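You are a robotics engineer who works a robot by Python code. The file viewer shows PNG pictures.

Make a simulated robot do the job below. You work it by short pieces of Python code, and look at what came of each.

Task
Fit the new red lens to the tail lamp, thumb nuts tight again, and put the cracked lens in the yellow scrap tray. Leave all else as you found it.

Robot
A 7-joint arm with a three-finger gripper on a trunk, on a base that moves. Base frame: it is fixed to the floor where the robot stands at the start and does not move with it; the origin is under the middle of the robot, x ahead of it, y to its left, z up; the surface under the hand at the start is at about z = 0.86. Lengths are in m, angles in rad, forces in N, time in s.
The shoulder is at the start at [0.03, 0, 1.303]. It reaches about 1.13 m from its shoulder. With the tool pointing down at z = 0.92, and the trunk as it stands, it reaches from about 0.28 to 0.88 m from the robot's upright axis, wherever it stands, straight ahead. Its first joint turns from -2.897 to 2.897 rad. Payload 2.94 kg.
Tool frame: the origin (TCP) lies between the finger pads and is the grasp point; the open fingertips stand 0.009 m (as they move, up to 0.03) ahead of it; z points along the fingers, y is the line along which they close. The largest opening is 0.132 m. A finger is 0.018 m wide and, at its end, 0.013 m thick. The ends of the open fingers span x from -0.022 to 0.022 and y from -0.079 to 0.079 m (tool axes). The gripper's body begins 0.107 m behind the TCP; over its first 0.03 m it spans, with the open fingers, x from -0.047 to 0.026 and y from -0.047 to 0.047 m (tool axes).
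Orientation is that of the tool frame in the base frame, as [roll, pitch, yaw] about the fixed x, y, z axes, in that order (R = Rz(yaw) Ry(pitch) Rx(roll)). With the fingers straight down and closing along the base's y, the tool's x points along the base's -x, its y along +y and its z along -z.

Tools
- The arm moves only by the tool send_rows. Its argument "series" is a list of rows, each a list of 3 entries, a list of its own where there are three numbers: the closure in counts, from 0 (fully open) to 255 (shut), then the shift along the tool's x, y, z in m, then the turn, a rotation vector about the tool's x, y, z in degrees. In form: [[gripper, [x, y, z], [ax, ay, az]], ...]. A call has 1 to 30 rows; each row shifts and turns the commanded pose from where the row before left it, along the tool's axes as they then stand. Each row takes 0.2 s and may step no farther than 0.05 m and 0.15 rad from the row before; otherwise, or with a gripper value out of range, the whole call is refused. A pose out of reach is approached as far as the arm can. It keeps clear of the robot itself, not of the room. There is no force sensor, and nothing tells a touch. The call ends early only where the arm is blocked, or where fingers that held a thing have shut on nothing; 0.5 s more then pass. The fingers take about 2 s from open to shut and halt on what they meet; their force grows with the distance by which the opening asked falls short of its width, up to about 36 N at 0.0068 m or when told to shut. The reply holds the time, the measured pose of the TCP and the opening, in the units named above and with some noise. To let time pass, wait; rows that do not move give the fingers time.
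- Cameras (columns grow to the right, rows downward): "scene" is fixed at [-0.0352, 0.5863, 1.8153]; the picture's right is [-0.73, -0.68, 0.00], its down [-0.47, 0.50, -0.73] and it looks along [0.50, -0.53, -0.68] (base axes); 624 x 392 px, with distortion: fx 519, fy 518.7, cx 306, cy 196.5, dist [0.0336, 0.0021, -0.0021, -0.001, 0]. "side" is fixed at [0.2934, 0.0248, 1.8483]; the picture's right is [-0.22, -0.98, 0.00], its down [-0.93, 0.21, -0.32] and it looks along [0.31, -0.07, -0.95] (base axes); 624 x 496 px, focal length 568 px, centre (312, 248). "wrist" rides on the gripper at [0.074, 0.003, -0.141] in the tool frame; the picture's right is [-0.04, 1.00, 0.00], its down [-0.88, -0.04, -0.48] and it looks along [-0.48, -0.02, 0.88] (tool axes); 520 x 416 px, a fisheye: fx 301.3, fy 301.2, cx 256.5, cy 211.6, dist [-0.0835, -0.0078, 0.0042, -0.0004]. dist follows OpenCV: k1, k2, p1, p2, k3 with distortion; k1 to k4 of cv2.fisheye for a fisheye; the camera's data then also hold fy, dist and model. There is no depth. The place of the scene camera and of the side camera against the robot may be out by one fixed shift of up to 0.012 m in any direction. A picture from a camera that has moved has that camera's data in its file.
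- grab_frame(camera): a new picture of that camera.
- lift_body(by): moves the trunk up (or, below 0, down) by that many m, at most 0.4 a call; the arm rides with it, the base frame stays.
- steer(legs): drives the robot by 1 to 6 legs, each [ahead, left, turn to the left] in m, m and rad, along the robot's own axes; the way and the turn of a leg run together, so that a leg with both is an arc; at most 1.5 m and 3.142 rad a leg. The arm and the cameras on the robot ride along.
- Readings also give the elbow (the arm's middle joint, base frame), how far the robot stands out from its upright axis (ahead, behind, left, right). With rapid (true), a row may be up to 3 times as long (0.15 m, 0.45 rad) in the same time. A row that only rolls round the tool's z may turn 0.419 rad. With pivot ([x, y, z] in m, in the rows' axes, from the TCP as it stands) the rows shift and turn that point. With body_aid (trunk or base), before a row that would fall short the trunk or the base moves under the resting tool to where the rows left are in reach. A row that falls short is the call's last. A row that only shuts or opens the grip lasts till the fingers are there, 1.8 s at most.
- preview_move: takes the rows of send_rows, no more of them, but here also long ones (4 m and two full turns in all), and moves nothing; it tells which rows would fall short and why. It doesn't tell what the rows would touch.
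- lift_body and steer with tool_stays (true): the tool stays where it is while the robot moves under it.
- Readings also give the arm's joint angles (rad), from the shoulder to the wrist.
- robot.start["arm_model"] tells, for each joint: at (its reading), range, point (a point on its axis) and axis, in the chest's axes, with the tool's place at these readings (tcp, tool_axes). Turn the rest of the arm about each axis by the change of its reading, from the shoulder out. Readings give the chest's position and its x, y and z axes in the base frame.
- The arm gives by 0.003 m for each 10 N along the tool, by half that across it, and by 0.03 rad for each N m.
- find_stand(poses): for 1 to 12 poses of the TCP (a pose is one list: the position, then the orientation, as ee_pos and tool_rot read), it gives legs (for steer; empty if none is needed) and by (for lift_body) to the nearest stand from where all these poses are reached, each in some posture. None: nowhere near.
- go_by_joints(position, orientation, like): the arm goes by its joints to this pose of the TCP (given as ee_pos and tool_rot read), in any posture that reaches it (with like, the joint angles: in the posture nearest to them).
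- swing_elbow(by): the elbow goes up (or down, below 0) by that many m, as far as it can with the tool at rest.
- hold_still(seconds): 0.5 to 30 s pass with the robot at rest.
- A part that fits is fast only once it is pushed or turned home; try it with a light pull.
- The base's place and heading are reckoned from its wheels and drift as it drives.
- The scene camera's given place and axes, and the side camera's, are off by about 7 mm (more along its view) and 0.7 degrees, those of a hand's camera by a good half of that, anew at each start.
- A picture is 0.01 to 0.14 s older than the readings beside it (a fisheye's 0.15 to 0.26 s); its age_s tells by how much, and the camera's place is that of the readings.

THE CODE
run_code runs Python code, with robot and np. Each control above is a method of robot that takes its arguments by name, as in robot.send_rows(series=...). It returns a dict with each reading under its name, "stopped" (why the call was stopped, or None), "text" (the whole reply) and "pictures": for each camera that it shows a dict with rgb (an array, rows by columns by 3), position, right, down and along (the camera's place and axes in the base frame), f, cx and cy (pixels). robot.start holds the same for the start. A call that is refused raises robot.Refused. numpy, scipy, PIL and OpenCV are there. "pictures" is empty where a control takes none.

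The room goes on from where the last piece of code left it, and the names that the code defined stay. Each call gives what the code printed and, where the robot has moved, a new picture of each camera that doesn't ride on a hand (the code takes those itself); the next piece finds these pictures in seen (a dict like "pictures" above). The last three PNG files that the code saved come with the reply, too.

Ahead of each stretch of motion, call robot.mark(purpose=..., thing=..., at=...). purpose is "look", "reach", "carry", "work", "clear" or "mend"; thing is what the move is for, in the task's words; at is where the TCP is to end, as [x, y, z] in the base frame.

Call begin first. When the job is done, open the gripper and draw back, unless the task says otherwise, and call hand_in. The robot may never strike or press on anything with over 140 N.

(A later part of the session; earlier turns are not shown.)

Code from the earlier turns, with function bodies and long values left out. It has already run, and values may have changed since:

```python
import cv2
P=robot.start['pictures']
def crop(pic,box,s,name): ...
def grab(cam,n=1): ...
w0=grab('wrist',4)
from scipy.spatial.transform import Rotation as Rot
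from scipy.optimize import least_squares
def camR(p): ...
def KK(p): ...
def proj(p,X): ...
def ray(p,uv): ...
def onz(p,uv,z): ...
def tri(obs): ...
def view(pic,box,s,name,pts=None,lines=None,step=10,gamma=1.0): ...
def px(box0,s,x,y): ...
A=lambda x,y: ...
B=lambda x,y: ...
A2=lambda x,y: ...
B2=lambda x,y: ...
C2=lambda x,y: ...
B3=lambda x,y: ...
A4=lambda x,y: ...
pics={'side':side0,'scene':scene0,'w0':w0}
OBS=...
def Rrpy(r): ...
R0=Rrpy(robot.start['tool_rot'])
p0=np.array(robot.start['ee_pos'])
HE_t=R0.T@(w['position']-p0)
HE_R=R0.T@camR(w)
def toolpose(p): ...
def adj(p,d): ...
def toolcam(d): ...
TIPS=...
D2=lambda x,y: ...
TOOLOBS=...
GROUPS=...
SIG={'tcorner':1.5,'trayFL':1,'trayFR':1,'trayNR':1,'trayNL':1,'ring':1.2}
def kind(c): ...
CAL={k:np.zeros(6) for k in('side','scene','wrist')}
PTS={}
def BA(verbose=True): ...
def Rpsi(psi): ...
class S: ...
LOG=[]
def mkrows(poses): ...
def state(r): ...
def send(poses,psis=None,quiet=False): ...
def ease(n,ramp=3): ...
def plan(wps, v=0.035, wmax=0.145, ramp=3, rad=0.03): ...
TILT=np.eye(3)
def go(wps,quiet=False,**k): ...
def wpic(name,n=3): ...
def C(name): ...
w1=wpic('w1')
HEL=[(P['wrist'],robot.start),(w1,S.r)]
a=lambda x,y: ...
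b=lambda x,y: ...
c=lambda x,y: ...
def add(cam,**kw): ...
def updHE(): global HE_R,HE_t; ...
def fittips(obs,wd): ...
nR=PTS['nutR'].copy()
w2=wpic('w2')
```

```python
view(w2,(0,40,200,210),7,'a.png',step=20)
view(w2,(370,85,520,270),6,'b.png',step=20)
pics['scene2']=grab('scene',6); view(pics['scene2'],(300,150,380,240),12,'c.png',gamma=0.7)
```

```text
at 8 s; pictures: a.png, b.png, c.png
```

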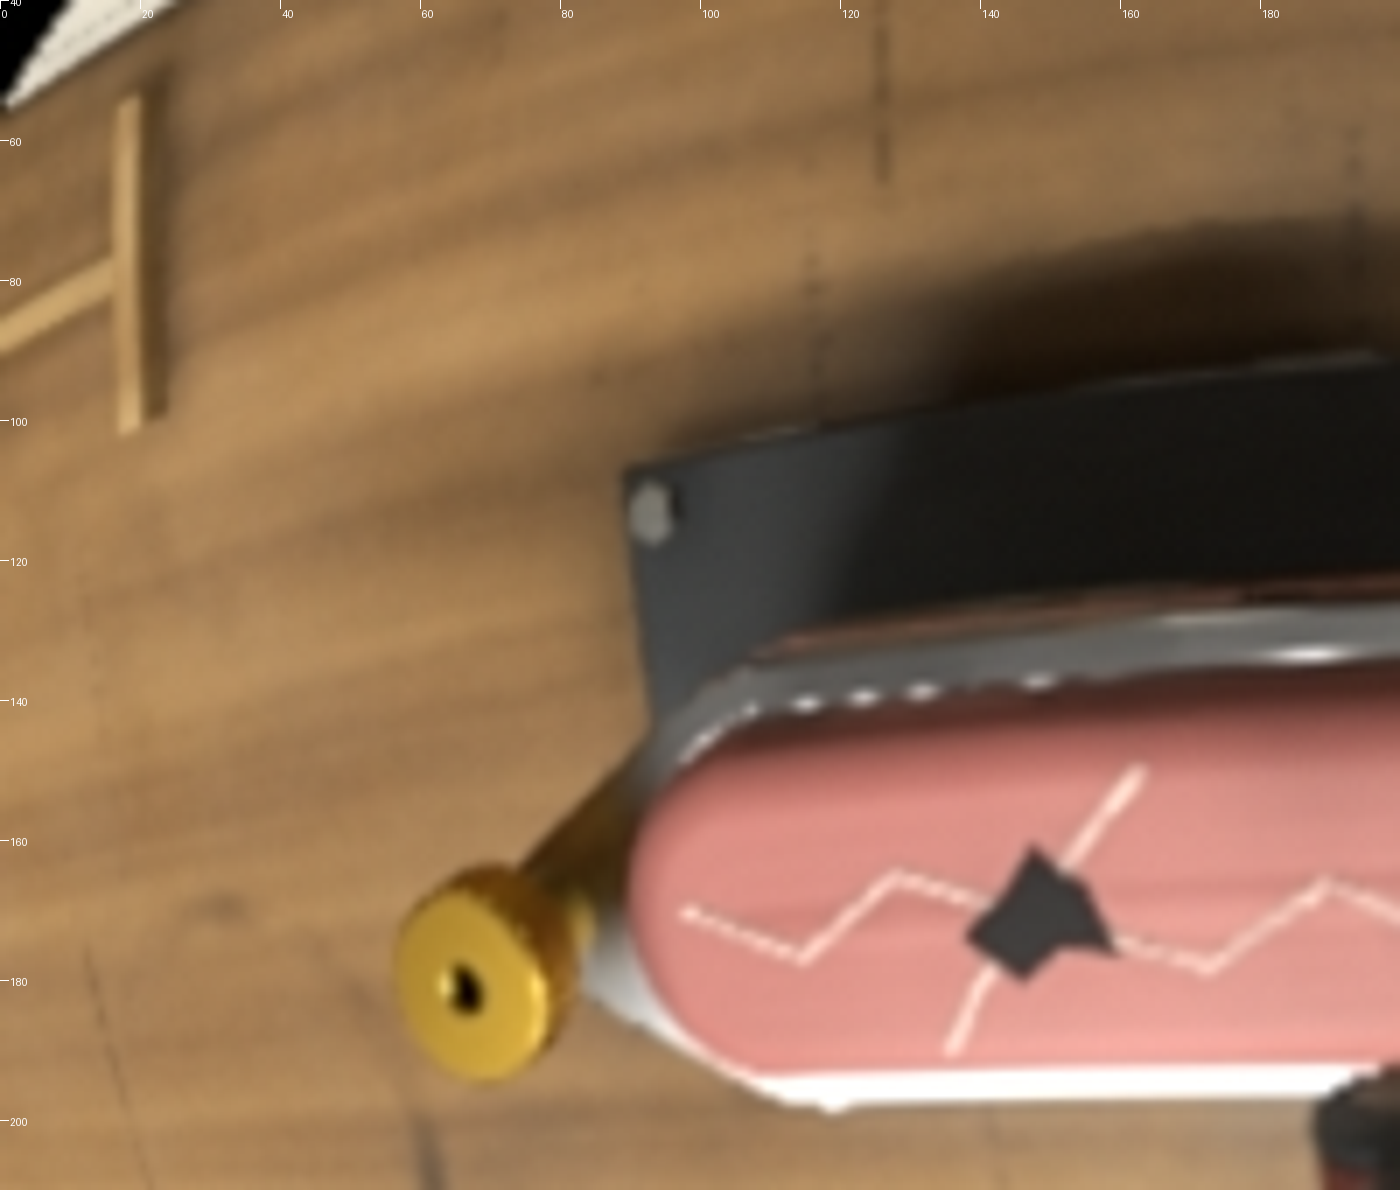

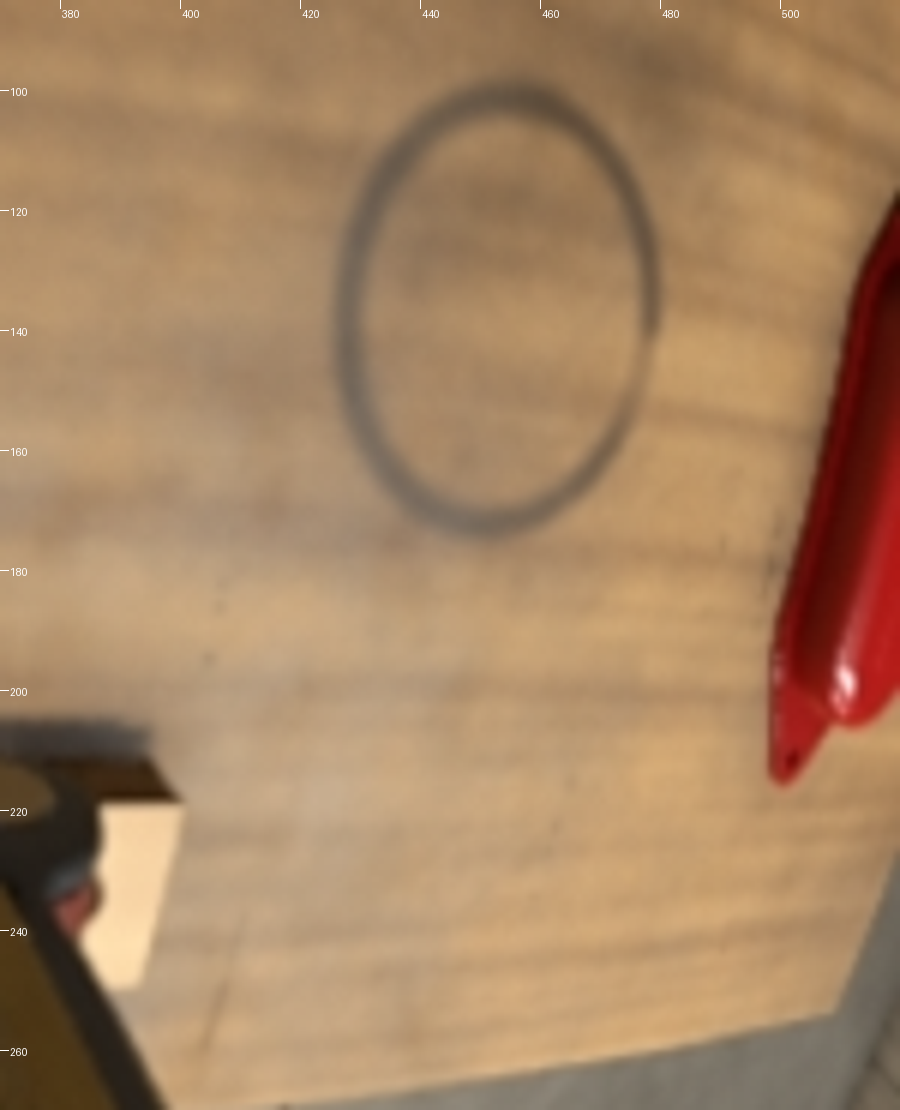

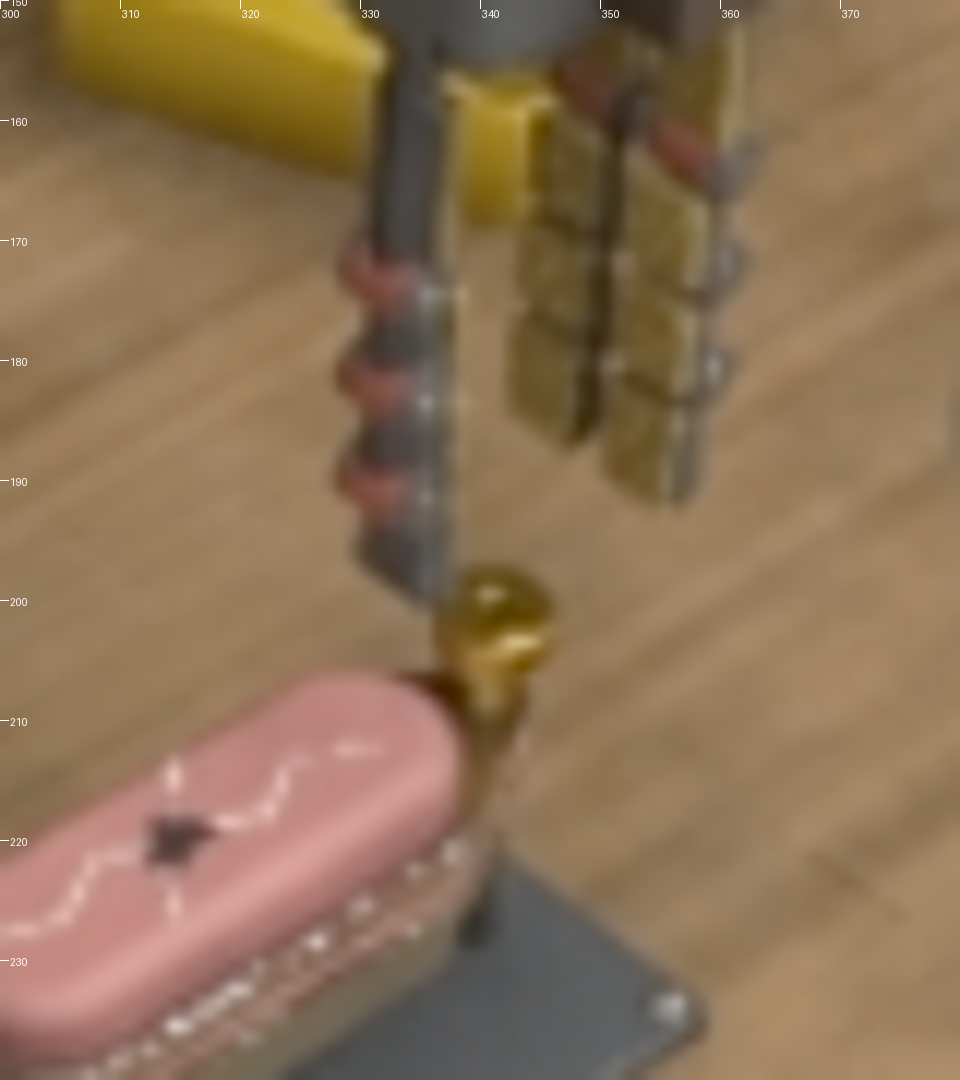

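```python
a=lambda x,y:px((0,40),7,x,y); b=lambda x,y:px((370,85),6,x,y); c=lambda x,y:px((180,90),6,x,y); d=lambda x,y:px((300,150),12,x,y)
add('w2',nutL=a(463,990),nutR=c(504,491),sFR=c(581,42),sFL=a(651,515),chip=a(1038,918),rackFR=a(129,97),rackNR=a(130,435),
    bFR=b(185,803),bNR=b(139,986),lensN=b(793,761),tcorner=b(835,1011),ring=b(504,309),
    k1=a(682,911),k2=a(803,959),k3=a(895,876),k4=a(1209,968),k5=a(1326,884),k6=a(1143,767),k7=a(950,1054))
add('side',k1=A(353,310),k2=A(446,340),k3=A(521,283),k4=A(724,329),k5=A(797,273),k6=A(683,212),k7=A(551,397))
GROUPS.append(['chip']+['k%d'%i for i in range(1,8)])
TOOLOBS+= [('scene','w2',(-0.022,0.0217,0.0302),d(662,505),0.7),('scene','w2',(0.022,0.0217,0.0302),d(505,410),0.7),('scene','w2',(-0.004,0.0217,0.0302),d(600,470),0.7)]
updHE(); BA()
fittips([(0.009,-1,c(289,521)),(-0.009,-1,c(303,670)),(0.022,1,c(723,374)),(0.004,1,c(726,540)),(-0.004,1,c(723,614)),(-0.022,1,c(721,765))],0.043)
z=PTS['nutR'][2]; print('nut dia',np.linalg.norm(onz(C('w2'),c(397,487),z)-onz(C('w2'),c(612,492),z)),'hole',np.linalg.norm(onz(C('w2'),c(476,491),z)-onz(C('w2'),c(533,491),z)))
```

```text
HE [ 0.07415  0.00263 -0.14105] [0.00048 0.0005  0.00052] 3
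side [ 0.0034 -0.0027  0.0057 -0.0024 -0.005  -0.0014]
scene [-0.01   -0.0018  0.0098  0.0108  0.0094 -0.0021]
wrist [-0.0045 -0.0025  0.0035 -0.0047 -0.0007  0.0147]
sd wrist [0.0004 0.0004 0.0006 0.0015 0.0011 0.0016]
nutL [0.556  0.0102 0.959 ] [0.0006 0.0007 0.0007] {'side': [-0.1, -0.2], 'scene': [0.1, 0.2], 'w2': [0.0, 0.0]}
nutR [ 0.5389 -0.1529  0.959 ] [0.0003 0.0003 0.0007] {'side': [0.2, 0.0], 'scene': [0.1, 0.2], 'w2': [-0.2, 0.1], 'w1': [0.2, 0.2]}
chip [ 0.5476 -0.0661  0.9487] [0.0005 0.0005 0.0007] {'side': [0.2, -0.0], 'scene': [-0.2, 0.1], 'w2': [-0.0, 0.0]}
sNL [0.515  0.0299 0.8684] [0.0008 0.0009 0.001 ] {'side': [0.0, 0.2], 'scene': [0.1, 0.6], 'w0': [-0.3, 0.6]}
sNR [ 0.4951 -0.1635  0.8684] [0.0005 0.0005 0.001 ] {'side': [-0.0, 0.4], 'scene': [-0.4, -0.5], 'w1': [-0.0, 0.1]}
sFL [0.5992 0.0209 0.8684] [0.0006 0.0008 0.001 ] {'side': [0.1, 0.1], 'scene': [-0.0, -0.1], 'w2': [-0.1, -0.0]}
hL [ 0.4198 -0.2335  0.8784] [0.0004 0.0005 0.0008] {'side': [0.1, 0.1], 'scene': [0.2, 0.0], 'w1': [0.1, -0.1]}
hR [ 0.4148 -0.2831  0.8785] [0.0004 0.0004 0.0007] {'side': [-0.1, -0.2], 'scene': [-0.1, 0.2], 'w1': [0.2, 0.2], 'w0': [0.1, -0.4]}
bNR [ 0.3906 -0.3032  0.8784] [0.0004 0.0003 0.0007] {'side': [0.1, -0.3], 'scene': [0.2, -0.2], 'w2': [0.0, 0.4], 'w1': [0.4, -0.2], 'w0': [0.0, -0.3]}
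bFR [ 0.4347 -0.3073  0.8784] [0.0003 0.0003 0.0007] {'side': [-0.3, -0.5], 'scene': [-0.5, -0.1], 'w2': [0.1, 0.2], 'w1': [-0.2, -0.1], 'w0': [-0.4, -0.2]}
ring [ 0.5283 -0.3947  0.856 ] [0.0012 0.0013 0.0019] {'side': [-0.3, -0.0], 'scene': [0.0, 0.4], 'w2': [0.5, 0.4], 'w0': [0.1, 0.5]}
lensN [ 0.409  -0.5333  0.8628] [0.0005 0.0006 0.001 ] {'side': [0.3, 0.1], 'scene': [0.2, 0.1], 'w2': [-0.3, -0.2], 'w1': [-0.0, 0.0], 'w0': [0.1, 0.2]}
lensF [ 0.5686 -0.5627  0.8628] [0.0009 0.0008 0.0011] {'side': [0.0, 0.2], 'scene': [0.1, 0.2], 'w0': [-0.0, 0.3]}
tcorner [ 0.3008 -0.6212  0.856 ] [0.0017 0.0025 0.0019] {'scene': [0.1, -0.1], 'w2': [-0.4, -0.3], 'w1': [0.9, -0.7], 'w0': [-0.4, -0.6]}
trayFL [ 0.8067 -0.312   0.8982] [0.0029 0.0018 0.003 ] {'side': [-0.6, 0.1], 'scene': [0.3, 0.1], 'w1': [0.2, 0.4]}
trayFR [ 0.8644 -0.539   0.8982] [0.0033 0.003  0.003 ] {'side': [-0.3, -0.3], 'scene': [0.3, -0.2], 'w1': [-0.6, -0.1]}
trayNR [ 0.7438 -0.5698  0.8982] [0.0027 0.0031 0.003 ] {'side': [-0.2, -0.3], 'scene': [-0.2, -0.3], 'w1': [-0.7, -0.1]}
trayNL [ 0.6849 -0.3429  0.8982] [0.0023 0.0018 0.003 ] {'side': [-0.6, -0.1], 'scene': [0.1, -0.8], 'w1': [-0.4, 0.2]}
rackFL [0.7341 0.2224 0.8662] [0.0013 0.0015 0.0011] {'side': [-0.2, -0.2], 'scene': [0.2, -0.2], 'w0': [0.3, -0.3]}
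rackFR [0.7254 0.1395 0.8662] [0.0009 0.0013 0.001 ] {'side': [0.0, -0.3], 'scene': [0.2, 0.2], 'w2': [-0.1, 0.1], 'w0': [0.1, 0.1]}
rackNL [0.665  0.2297 0.8662] [0.0012 0.0014 0.0011] {'side': [0.0, -0.2], 'scene': [0.0, -0.1], 'w0': [0.2, -0.4]}
rackNR [0.6549 0.1469 0.8663] [0.0009 0.0012 0.001 ] {'side': [-0.0, 0.5], 'scene': [-0.4, -0.2], 'w2': [0.3, -0.1]}
sFR [ 0.579  -0.1721  0.8684] [0.0004 0.0004 0.001 ] {'side': [0.4, 0.5], 'w2': [-0.4, 0.0], 'w1': [0.3, 0.3]}
bNL [ 0.4001 -0.2094  0.8784] [0.0005 0.0005 0.0007] {'side': [0.0, -0.2], 'scene': [0.9, -0.0], 'w1': [0.0, -0.2]}
bFL [ 0.4442 -0.2139  0.8784] [0.0004 0.0005 0.0008] {'side': [-0.3, 0.1], 'scene': [0.2, -0.3], 'w1': [0.0, 0.0]}
k1 [ 0.5566 -0.0198  0.9487] [0.0005 0.0007 0.0008] {'side': [0.3, 0.1], 'w2': [-0.2, -0.1]}
k2 [ 0.5478 -0.0349  0.9487] [0.0005 0.0006 0.0008] {'side': [0.1, -0.0], 'w2': [-0.1, 0.0]}
k3 [ 0.5554 -0.0501  0.9488] [0.0005 0.0006 0.0008] {'side': [-0.2, 0.0], 'w2': [0.1, -0.0]}
k4 [ 0.5389 -0.0846  0.9487] [0.0005 0.0005 0.0008] {'side': [0.0, 0.0], 'w2': [-0.0, -0.0]}
k5 [ 0.5464 -0.0996  0.9488] [0.0004 0.0005 0.0008] {'side': [-0.3, 0.0], 'w2': [0.1, -0.0]}
k6 [ 0.5623 -0.0823  0.9487] [0.0004 0.0005 0.0008] {'side': [-0.1, -0.0], 'w2': [0.0, 0.0]}
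k7 [ 0.5333 -0.0508  0.9487] [0.0005 0.0006 0.0008] {'side': [-0.1, -0.1], 'w2': [0.0, 0.0]}
[[-1.1, -0.4], [-0.5, 0.3], [-0.2, -0.8], [0.2, -0.2], [-0.1, -0.5], [0.3, 0.1]] [[-1.2, -0.2], [-0.6, 0.6], [-0.9, -0.0], [-0.2, 0.6], [-0.6, -0.3], [-0.6, -0.1]]
tip z,yc,width [ 0.0302 -0.      0.0436] [-0.2 -0.7  0.2  1.2  0.1 -0.4 -0.3  0.1  0.1 -0.3  0.1 -0.1]
nut dia 0.024691932859514792 hole 0.006536319051786625
at 8 s; pictures: none, as the robot has not moved
```

```python
nR=PTS['nutR'].copy(); nL=PTS['nutL'].copy()
def grip(g,quiet=False): return send([(g,S.p.copy(),S.R.copy())],[S.psi],quiet)
def seq(o): return [(x[4],x[:3],Rpsi(x[3])@TILT) for x in o],list(o[:,3])
o=plan([((nR[0],nR[1],0.9812),-3.2,175)],v=0.012,ramp=2)
o=np.vstack([o,np.r_[o[-1,:4],230]])
send(*seq(o))
w3=wpic('w3'); HEL.append((w3,S.r)); view(w3,(180,110,380,290),6,'b.png',step=20,gamma=0.8,pts=proj(C('w3'),[PTS[k] for k in('nutR','k5','sFR')]))
pics['scene3']=grab('scene',4); view(pics['scene3'],(300,160,380,250),10,'c.png',gamma=0.7)
```

```text
t 10.4 stopped None pos [0.539, -0.1501, 0.9814] cmd [ 0.5389 -0.1529  0.9812] rot [-3.142, 0.001, -0.06] psi -3.2 w 0.0236 g 230 q [0.293, 0.368, 0.637, 1.639, 0.002, 0.494, 2.906]
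w3 tool [ 0.5379 -0.1513  0.9819] err mm [-1.   1.6  0.7] rot err [-0.0007  0.0038 -0.002 ]
at 10 s; pictures: scene, side, b.png, c.png
```

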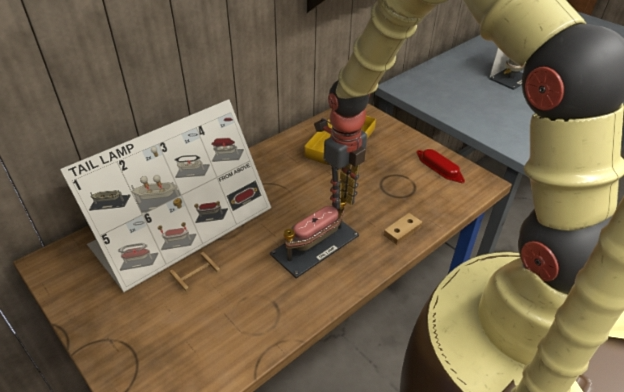

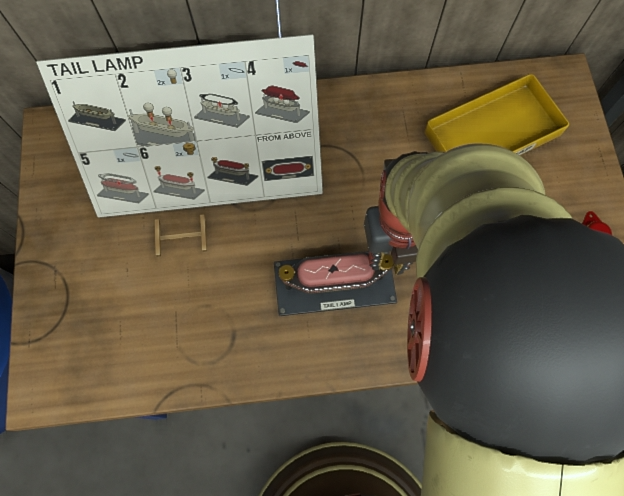

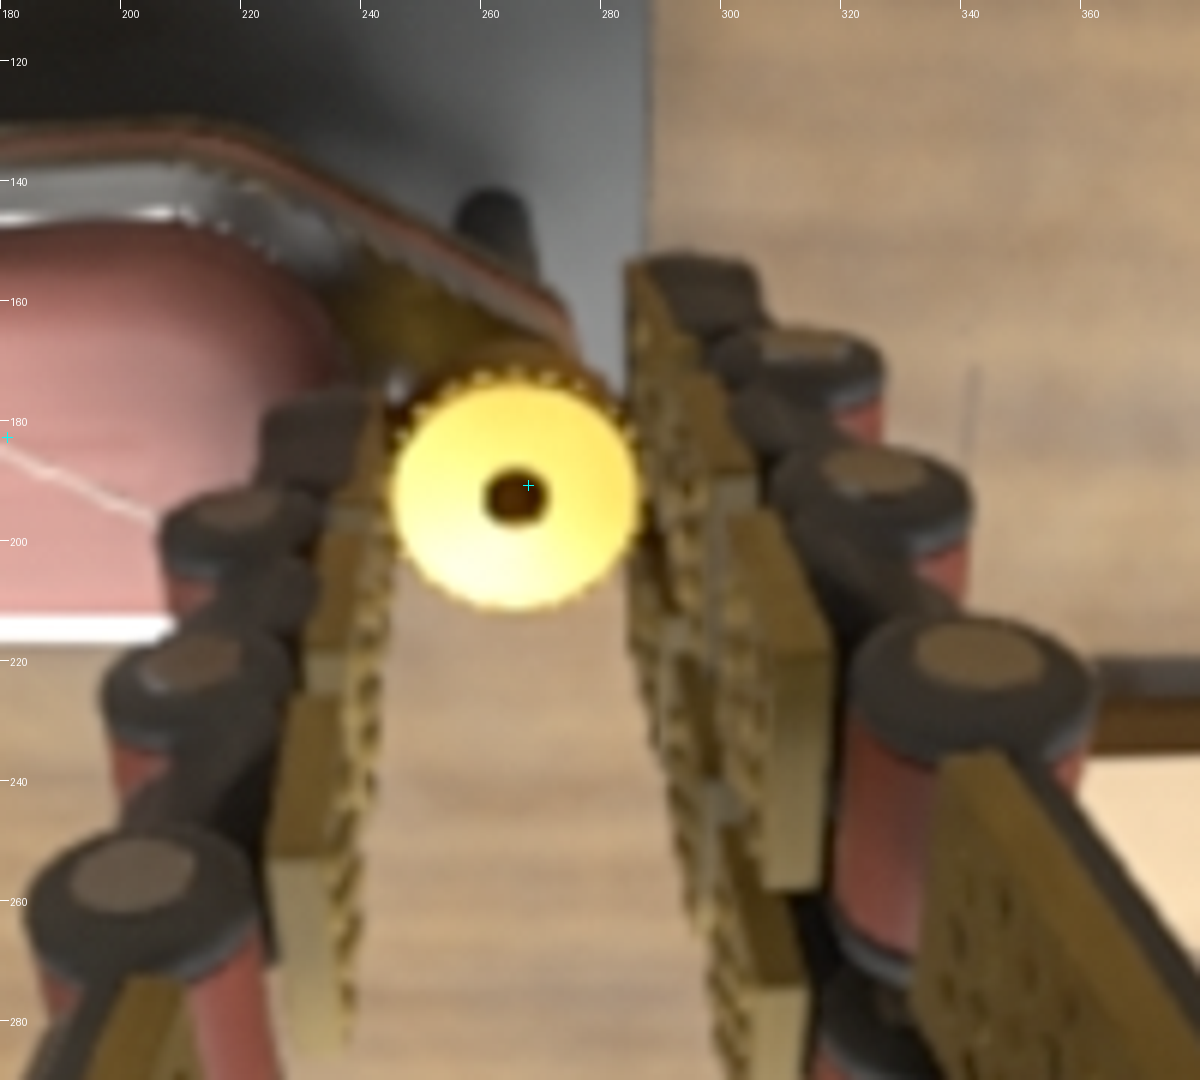

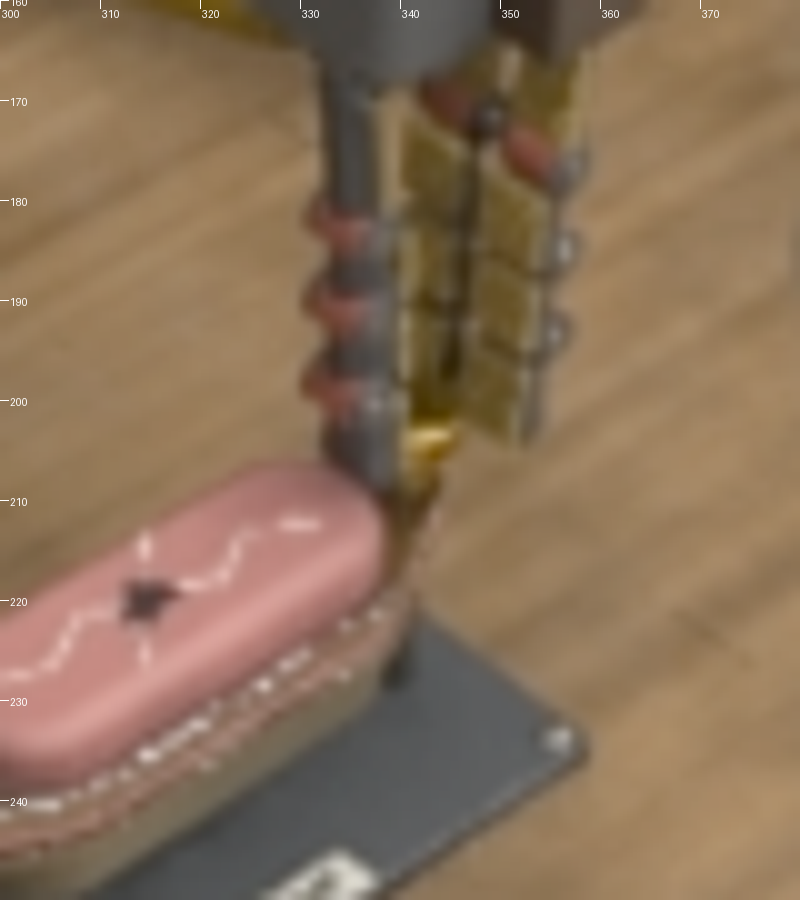

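```python
view(w3,(30,90,300,240),5,'a.png',step=20,gamma=0.8,pts=proj(C('w3'),list(PTS.values())))
for i in range(3):
    p=robot.grab_frame(camera='wrist')['pictures']['wrist']; print(p['position'],p['along'],p['age_s'],np.abs(p['rgb'].astype(float)-w3['rgb']).mean())
print(w3['position'],w3['along'])
view(p,(180,110,380,290),6,'b.png',step=20,gamma=0.8,pts=proj(adj(p,CAL['wrist']),[PTS[k] for k in('nutR','k5','sFR')]))
for l in LOG: print(l[3]['chest position'],l[3]['chest axes'],l[3]['robot x, y, heading'])
```

```text
[ 0.6123 -0.1583  1.1227] [-0.4757  0.0494 -0.8782] 0.182 3.598377403846154
[ 0.6123 -0.1583  1.1227] [-0.4757  0.0494 -0.8782] 0.182 1.9289601824457594
[ 0.6123 -0.1583  1.1227] [-0.4757  0.0494 -0.8782] 0.182 3.912120931952663
[ 0.6123 -0.1583  1.1227] [-0.4757  0.0494 -0.8782]
[0.0055, -0.0013, 1.3021] [[1.0, 0.0, -0.0036], [0.0, 1.0, 0.0011], [0.0036, -0.0011, 1.0]] [0.0028, 0.0019, -0.005]
[0.0061, -0.0005, 1.3024] [[1.0, 0.0, -0.0046], [0.0, 1.0, 0.0003], [0.0046, -0.0003, 1.0]] [0.0028, 0.0019, -0.005]
[0.0075, 0.0006, 1.3006] [[1.0, 0.0001, -0.0049], [-0.0001, 1.0, -0.0004], [0.0049, 0.0004, 1.0]] [0.0028, 0.0019, -0.005]
at 10 s; pictures: a.png, b.png
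```

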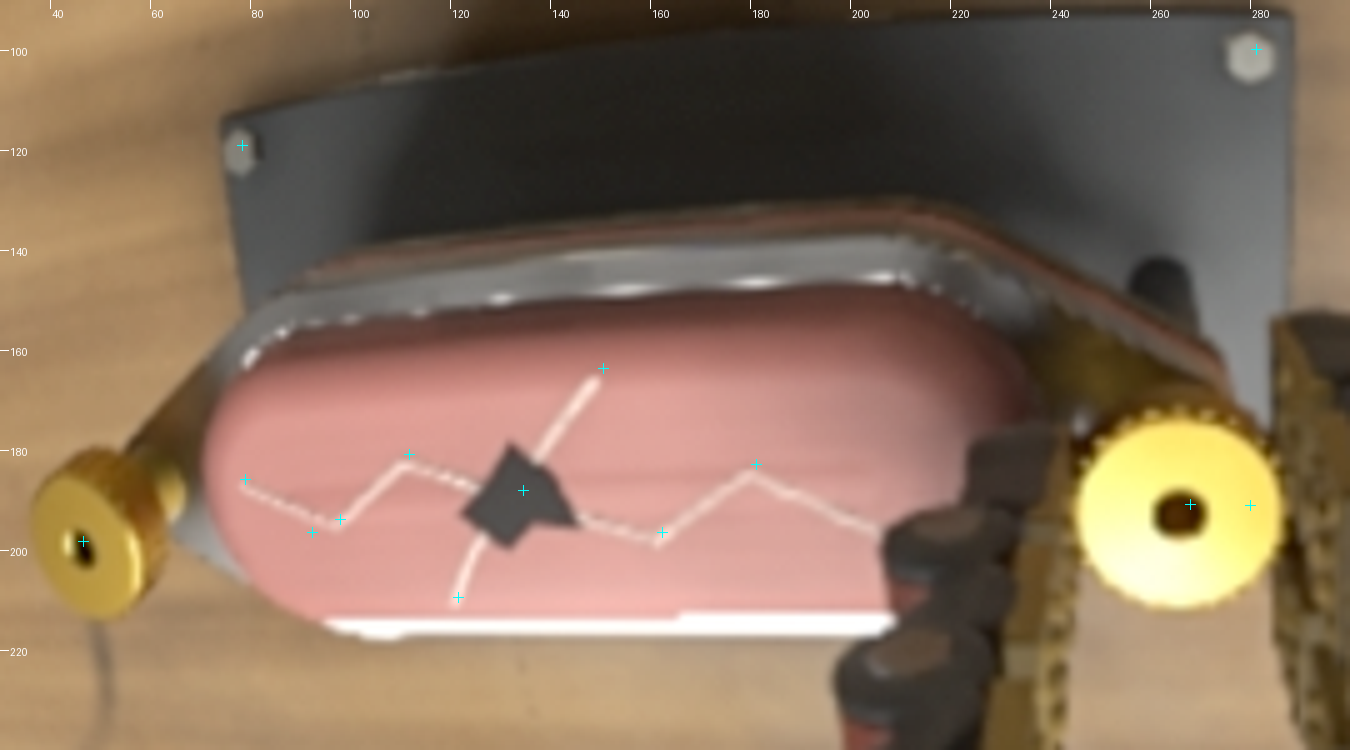

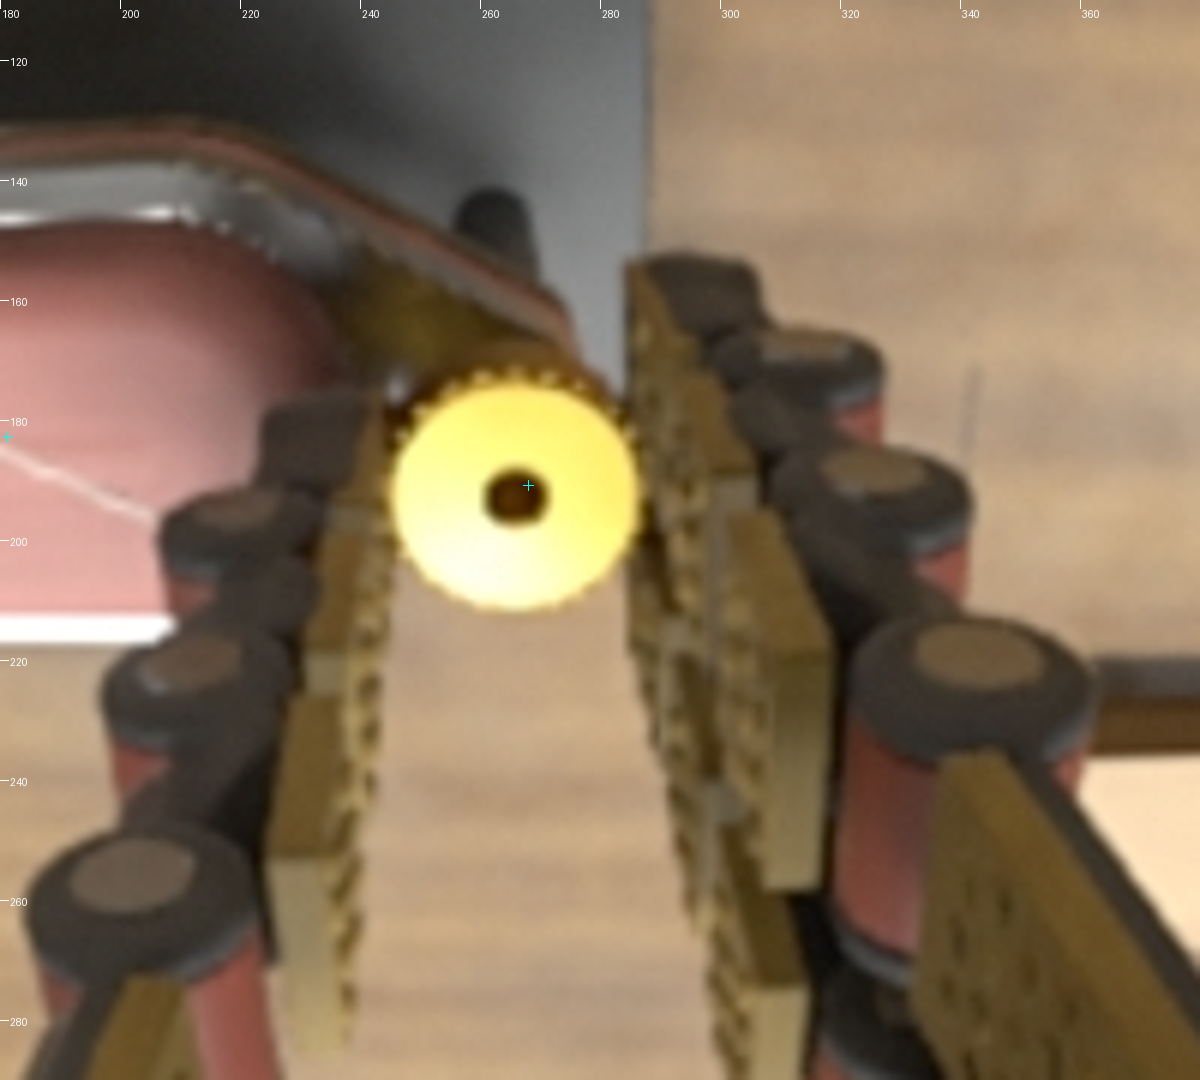

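```python
a=lambda x,y:px((30,90),5,x,y)
add('w3',nutL=a(81,549),nutR=px((180,110),6,516,497),sFR=a(1251,58),sFL=a(239,153),chip=a(516,499),k1=a(238,485),k2=a(336,527),k3=a(404,463),k4=a(656,542),k5=a(750,473),k6=a(598,377),k7=a(455,605))
INFO={'w0':(robot.start,p0.copy(),R0.copy(),False)}
for n,l,free in (('w1',LOG[0],True),('w2',LOG[1],True),('w3',LOG[2],False)): INFO[n]=(l[3],l[1],l[2],free)
HE0_t=np.array([0.074,0.003,-0.141]); HE0_R=HE_R.copy()
G={'side':CAL['side'].copy(),'scene':CAL['scene'].copy(),'he':CAL['wrist'].copy(),'nom':np.zeros(6),'cmd':np.zeros(6)}
TP={}
def rv(x): return cv2.Rodrigues(np.array(x,float))[0]
def lg(R): return cv2.Rodrigues(R)[0].ravel() if abs(np.trace(R)-3)>1e-3 else 0.5*np.array([R[2,1]-R[1,2],R[0,2]-R[2,0],R[1,0]-R[0,1]])
def mkcam(t,R,he,pic=None):
    q=dict(pic if pic is not None else w0); q['position']=t+R@(HE0_t+HE0_R@he[:3]); q['right'],q['down'],q['along']=(R@HE0_R@rv(he[3:])).T; return q
def basepose(n):
    p=pics[n]; R=camR(p)@HE0_R.T; return p['position']-R@HE0_t,R
def truepose(n,d=None):
    t,R=basepose(n); d=TP.get(n,np.zeros(6)) if d is None else d; return t+d[:3],rv(d[3:])@R
def C(n): return mkcam(*truepose(n),G['he'],pics[n]) if kind(n)=='wrist' else adj(pics[n],G[kind(n)])
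def TC(): return mkcam(np.zeros(3),np.eye(3),G['he'])
b=lambda x,y:px((180,140),6,x,y); c=lambda x,y:px((180,90),6,x,y)
TIPS2=TIPS+[((X,sg*0.0218,0.030),uv) for X,sg,uv in [(0.009,-1,c(289,521)),(-0.009,-1,c(303,670)),(0.022,1,c(723,374)),(0.004,1,c(726,540)),(-0.004,1,c(723,614)),(-0.022,1,c(721,765))]]
def poseres(n,d,g):
    t,R=truepose(n,d); rd,cp,cR,free=INFO[n]; q=mkcam(t,R,g['nom'])
    r=[(q['position']-pics[n]['position'])/0.0007,lg(camR(q)@camR(pics[n]).T)/0.002,(t-np.array(rd['ee_pos']))/0.0007,lg(R@Rrpy(rd['tool_rot']).T)/0.002]
    r+=[(t-cp-g['cmd'][:3])/(0.0008 if free else 0.003),lg(R@cR.T@rv(-g['cmd'][3:]))/(0.004 if free else 0.02)]
    return np.concatenate(r)
from scipy.sparse import lil_matrix
def BA(verbose=True,show=None):
    names=list(OBS); gk=list(G); bycam={}
    for i,n in enumerate(names):
        for c,uv in OBS[n].items(): bycam.setdefault(c,[]).append((i,uv,SIG.get(n,0.35)))
    wn=[c for c in bycam if kind(c)=='wrist']; no=30+6*len(wn)
    x0=np.concatenate([G[k] for k in gk]+[TP.get(n,np.zeros(6)) for n in wn]+[PTS[n] if n in PTS else tri([(C(c),uv) for c,uv in OBS[n].items()])[0] for n in names])
    def res(x,det=False):
        g={k:x[6*i:6*i+6] for i,k in enumerate(gk)}; tp={n:x[30+6*i:36+6*i] for i,n in enumerate(wn)}; X=x[no:].reshape(-1,3); r=[]; D={}
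        for c,L in bycam.items():
            cam=mkcam(*truepose(c,tp[c]),g['he']) if c in tp else adj(pics[c],g[kind(c)])
            e=proj(cam,X[[l[0] for l in L]])-np.array([l[1] for l in L]); r.append((e/np.array([l[2] for l in L])[:,None]).ravel())
            if det:
                for l,ee in zip(L,e): D.setdefault(names[l[0]],{})[c]=ee.round(1).tolist()
        e=proj(mkcam(np.zeros(3),np.eye(3),g['he']),[t[0] for t in TIPS2])-np.array([t[1] for t in TIPS2]); r.append(e.ravel()/0.7); D['tips']=e.round(1).tolist()
        for c,wc,X_,uv,s in TOOLOBS:
            t,R=truepose(wc,tp[wc]); e=proj(adj(pics[c],g[kind(c)]),t+R@np.array(X_))[0]-uv; r.append(e/s); D.setdefault('tool',[]).append(e.round(1).tolist())
        for gr in GROUPS:
            z=X[[names.index(n) for n in gr],2]; r.append((z-z.mean())/0.0002)
        for k,(a,b) in {'side':(0.009,0.010),'scene':(0.009,0.010),'he':(0.004,0.007),'nom':(0.0003,0.002),'cmd':(0.001,0.003)}.items():
            r.append(g[k][:3]/a); r.append(g[k][3:]/b)
        for n in wn: r.append(poseres(n,tp[n],g)); D[n]=r[-1].round(1)
        return D if det else np.concatenate(r)
    s=least_squares(res,x0,loss='soft_l1',f_scale=2,x_scale=0.01)
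    for i,k in enumerate(gk): G[k]=s.x[6*i:6*i+6]
    for i,n in enumerate(wn): TP[n]=s.x[30+6*i:36+6*i]
    X=s.x[no:].reshape(-1,3); sd=np.sqrt(np.diag(np.linalg.inv(s.jac.T@s.jac)))
    for n,x in zip(names,X): PTS[n]=x
    D=res(s.x,True)
    for k in G: print(k,G[k].round(4))
    for n in wn: print(n,'true-cmd mm',((truepose(n)[0]-INFO[n][1])*1000).round(1),lg(truepose(n)[1]@INFO[n][2].T).round(4),D[n] if verbose else '')
    for i,n in enumerate(names):
        if show is None or n in show: print(n,PTS[n].round(4),sd[no+3*i:no+3+3*i].round(4),D[n] if verbose else '')
    if verbose: print(D['tips'],D['tool'])
BA(show=['nutL','nutR','chip','sFR','sFL','hL','hR','lensN','lensF','ring','rackFR'])
t,R=truepose('w3'); print('nut in tool',R.T@(PTS['nutR']-t))
```

```text
side [ 0.0025 -0.0027  0.0026 -0.0033 -0.0056 -0.0051]
scene [-0.0084 -0.0008  0.0055  0.0108  0.0075 -0.0047]
he [-0.0052 -0.0029  0.0027 -0.0064  0.0004  0.0113]
nom [-0.      0.     -0.     -0.0005 -0.0001  0.0002]
cmd [-0.0004  0.0006  0.0006 -0.0015  0.0012 -0.0004]
w2 true-cmd mm [-0.7  0.3  0.8] [-0.0024  0.0015 -0.0009] [-0.4  0.8  0.   0.2  0.5  0.   0.7  1.8 -0.9  1.  -0.4 -0.2 -0.4 -0.4  0.2 -0.2  0.1 -0.1]
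w3 true-cmd mm [-0.3  1.5  0.4] [-0.001   0.0018 -0.0013] [ 0.3 -0.6 -0.2 -0.1 -0.7  0.3 -0.6 -1.9  0.3 -0.3  0.4  0.2  0.   0.3 -0.1  0.   0.  -0. ]
w1 true-cmd mm [-0.3  1.4  0.9] [-0.0034  0.0029 -0.0006] [ 0.8 -0.4 -0.2  0.5 -0.1 -0.7 -0.1 -0.2  0.4 -0.3 -0.9  0.5  0.1  0.9  0.3 -0.5  0.4 -0. ]
w0 true-cmd mm [-0.   0.2  0.2] [ 0.0003  0.0006 -0.0005] [-0.5 -0.4 -0.  -0.  -0.4  0.5 -0.   0.3  0.2  0.1  0.3 -0.2  0.1 -0.1 -0.1  0.1 -0.  -0. ]
nutL [0.5552 0.0119 0.959 ] [0.0006 0.0008 0.0007] {'side': [-0.0, -0.1], 'scene': [0.2, 0.1], 'w2': [0.1, 0.1], 'w3': [-0.1, -0.1]}
nutR [ 0.5387 -0.1518  0.959 ] [0.0004 0.0004 0.0007] {'side': [0.2, -0.0], 'scene': [0.0, 0.2], 'w2': [-0.3, 0.1], 'w3': [0.2, -0.1], 'w1': [0.1, -0.1]}
chip [ 0.5471 -0.0646  0.9487] [0.0005 0.0006 0.0007] {'side': [0.2, 0.0], 'scene': [-0.3, 0.1], 'w2': [-0.1, 0.0], 'w3': [0.1, -0.0]}
sFL [0.5983 0.0229 0.8682] [0.0007 0.0009 0.0009] {'side': [0.0, 0.2], 'scene': [-0.0, -0.1], 'w2': [-0.1, -0.0], 'w3': [0.0, -0.0]}
hL [ 0.4196 -0.2332  0.8779] [0.0005 0.0005 0.0008] {'side': [0.0, 0.0], 'scene': [0.1, 0.0], 'w1': [0.1, -0.0]}
hR [ 0.4147 -0.283   0.8779] [0.0005 0.0005 0.0008] {'side': [-0.1, -0.2], 'scene': [-0.1, 0.3], 'w1': [0.0, 0.2], 'w0': [0.1, -0.2]}
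ring [ 0.5289 -0.3945  0.8554] [0.0012 0.0014 0.0019] {'side': [-0.4, 0.0], 'scene': [0.0, 0.4], 'w2': [0.6, 0.3], 'w0': [0.1, 0.4]}
lensN [ 0.4096 -0.534   0.8624] [0.0007 0.0008 0.0011] {'side': [0.2, 0.2], 'scene': [0.2, 0.1], 'w2': [-0.3, -0.2], 'w1': [0.1, 0.2], 'w0': [0.2, 0.1]}
lensF [ 0.5701 -0.563   0.8624] [0.001  0.0009 0.0011] {'side': [0.1, 0.1], 'scene': [-0.0, 0.1], 'w0': [-0.0, 0.2]}
rackFR [0.7243 0.1422 0.866 ] [0.0011 0.0013 0.0011] {'side': [0.0, -0.3], 'scene': [0.2, 0.2], 'w2': [-0.1, 0.2], 'w0': [-0.0, 0.2]}
sFR [ 0.5788 -0.171   0.8682] [0.0005 0.0005 0.0009] {'side': [0.4, 0.5], 'w2': [-0.2, 0.0], 'w3': [0.0, -0.1], 'w1': [0.2, 0.0]}
[[-0.5, -0.7], [-0.0, -0.1], [-0.3, -0.1], [-0.1, 0.3], [-0.4, -0.1], [-0.1, 0.3], [0.2, -0.6], [0.4, 1.2], [0.4, 0.0], [-0.2, 0.4], [0.2, -0.0], [0.0, 0.0]] [[-1.0, 0.0], [-0.4, 0.7], [-0.7, 0.3], [-0.2, 0.5], [-0.5, -0.3], [-0.6, -0.2]]
nut in tool [0.00020123 0.00034479 0.02261341]
at 10 s; pictures: none, as the robot has not moved
```

```python
OFF=np.array([-0.0004,0.0006,0.0006])
cR=PTS['nutR']-OFF; cL=PTS['nutL']-OFF
robot.mark(purpose='work',thing='right thumb nut',at=[float(cR[0]),float(cR[1]),0.983])
def wpic(name,n=3,free=False):
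    p=grab('wrist',n); pics[name]=p; INFO[name]=({k:v for k,v in S.r.items() if k!='pictures'},S.p.copy(),S.R.copy(),free)
    TP[name]=least_squares(lambda d:poseres(name,d,G),np.zeros(6),x_scale=0.01).x
    t,R=truepose(name); print(name,'tool',t.round(4),'err mm',((t-S.p)*1000).round(1),'rot err',lg(R@S.R.T).round(4)); return p
try:
    r=go([((cR[0],cR[1],0.9813),-2.9,230),((cR[0],cR[1],0.9830),2.65,230)],wmax=0.38,ramp=3)
    w4=wpic('w4'); view(w4,(130,60,520,300),3.4,'a.png',step=20,gamma=0.8,pts=proj(C('w4'),list(PTS.values())))
    view(w4,(215,140,325,240),9,'b.png',step=20,gamma=0.8,pts=proj(C('w4'),[PTS['nutR']]))
except robot.Refused as e: print('refused',e)
```

```text
t 14.4 stopped None pos [0.5387, -0.151, 0.9821] cmd [ 0.5391 -0.1524  0.983 ] rot [-3.14, 0.002, -0.486] psi 2.65 w 0.0236 g 230 q [0.293, 0.36, 0.648, 1.635, 0.007, 0.496, -2.955]
w4 tool [ 0.5388 -0.1502  0.9824] err mm [-0.3  2.2 -0.6] rot err [0.0009 0.0022 0.0053]
at 14 s; pictures: scene, side, a.png, b.png
```

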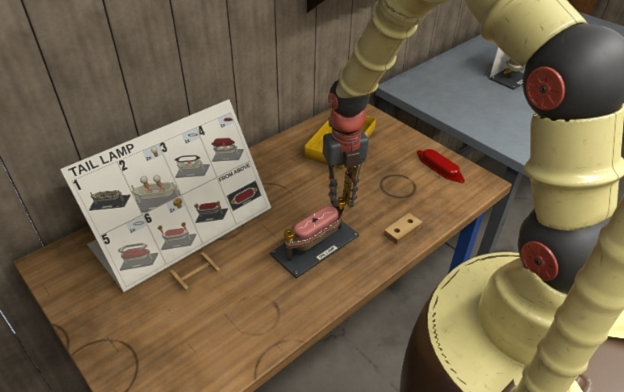

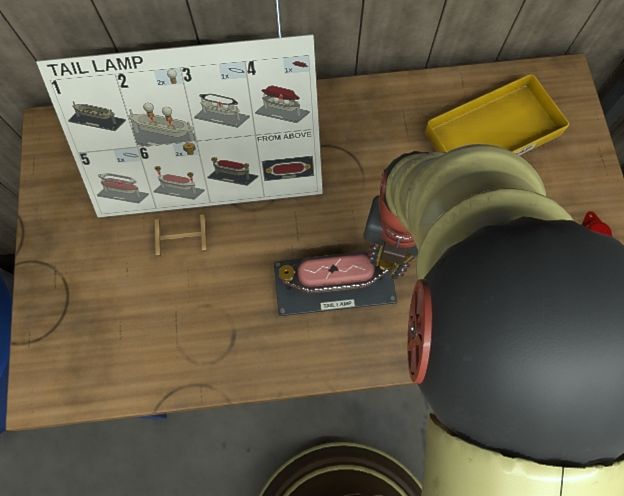

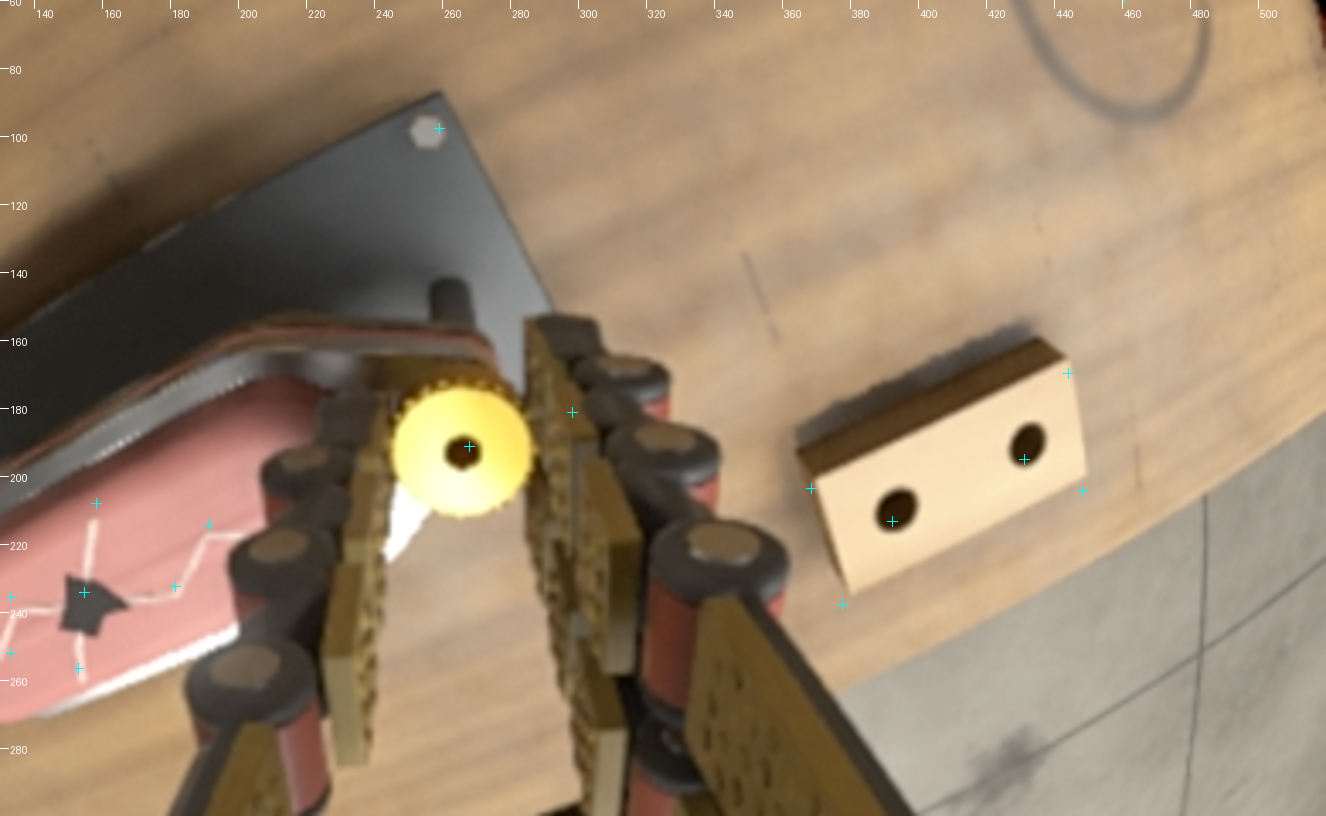

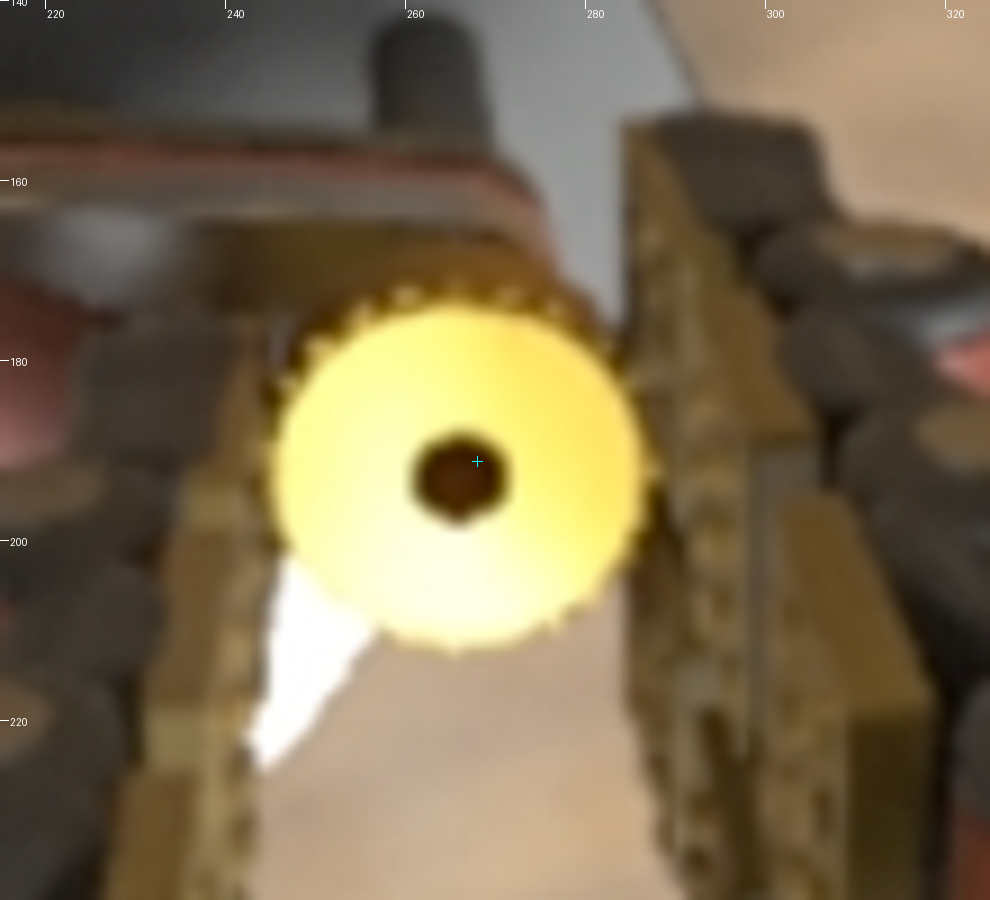

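```python
import time
time.sleep(0.5)
p=grab('wrist',2); print(p['position'],w4['position'],p['right'],w4['right'],p['age_s'])
view(p,(130,60,520,300),3.4,'a.png',step=20,gamma=0.8,pts=proj(C('w4'),list(PTS.values())))
a=lambda x,y:px((130,60),3.4,x,y)
def pnp(n,obs,wp=1.0):
    X=np.array([PTS[k] if isinstance(k,str) else k for k,_ in obs]); U=np.array([u for _,u in obs])
    f=lambda d:np.r_[((proj(mkcam(*truepose(n,d),G['he']),X)-U)/0.35).ravel(),wp*poseres(n,d,G)]
    s=least_squares(f,TP[n],x_scale=0.01,loss='soft_l1',f_scale=2); TP[n]=s.x; t,R=truepose(n)
    print(n,'pnp',t.round(4),'true-cmd',((t-INFO[n][1])*1000).round(1),lg(R@INFO[n][2].T).round(4),'rms px',(np.sqrt(np.mean(s.fun[:U.size]**2))*0.35).round(2),len(U))
    return t,R
pnp('w4',[('sFR',a(427,131)),('hL',a(896,510)),('hR',a(1028,444)),('bFR',a(1069,356)),('bNR',a(1087,473)),('bFL',a(813,482)),('bNL',a(850,595)),('k6',a(94,519)),('k7',a(82,682)),('k5',a(207,536)),('k4',a(177,598))],0.3)
```

```text
[ 0.6033 -0.1867  1.1236] [ 0.6033 -0.1867  1.1236] [-0.5051 -0.8631 -0.0004] [-0.5051 -0.8631 -0.0004] 0.19
w4 pnp [ 0.5387 -0.1513  0.9816] true-cmd [-0.4  1.2 -1.4] [-0.0026  0.0053 -0.0265] rms px 0.23 11
at 14 s; pictures: a.png
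```

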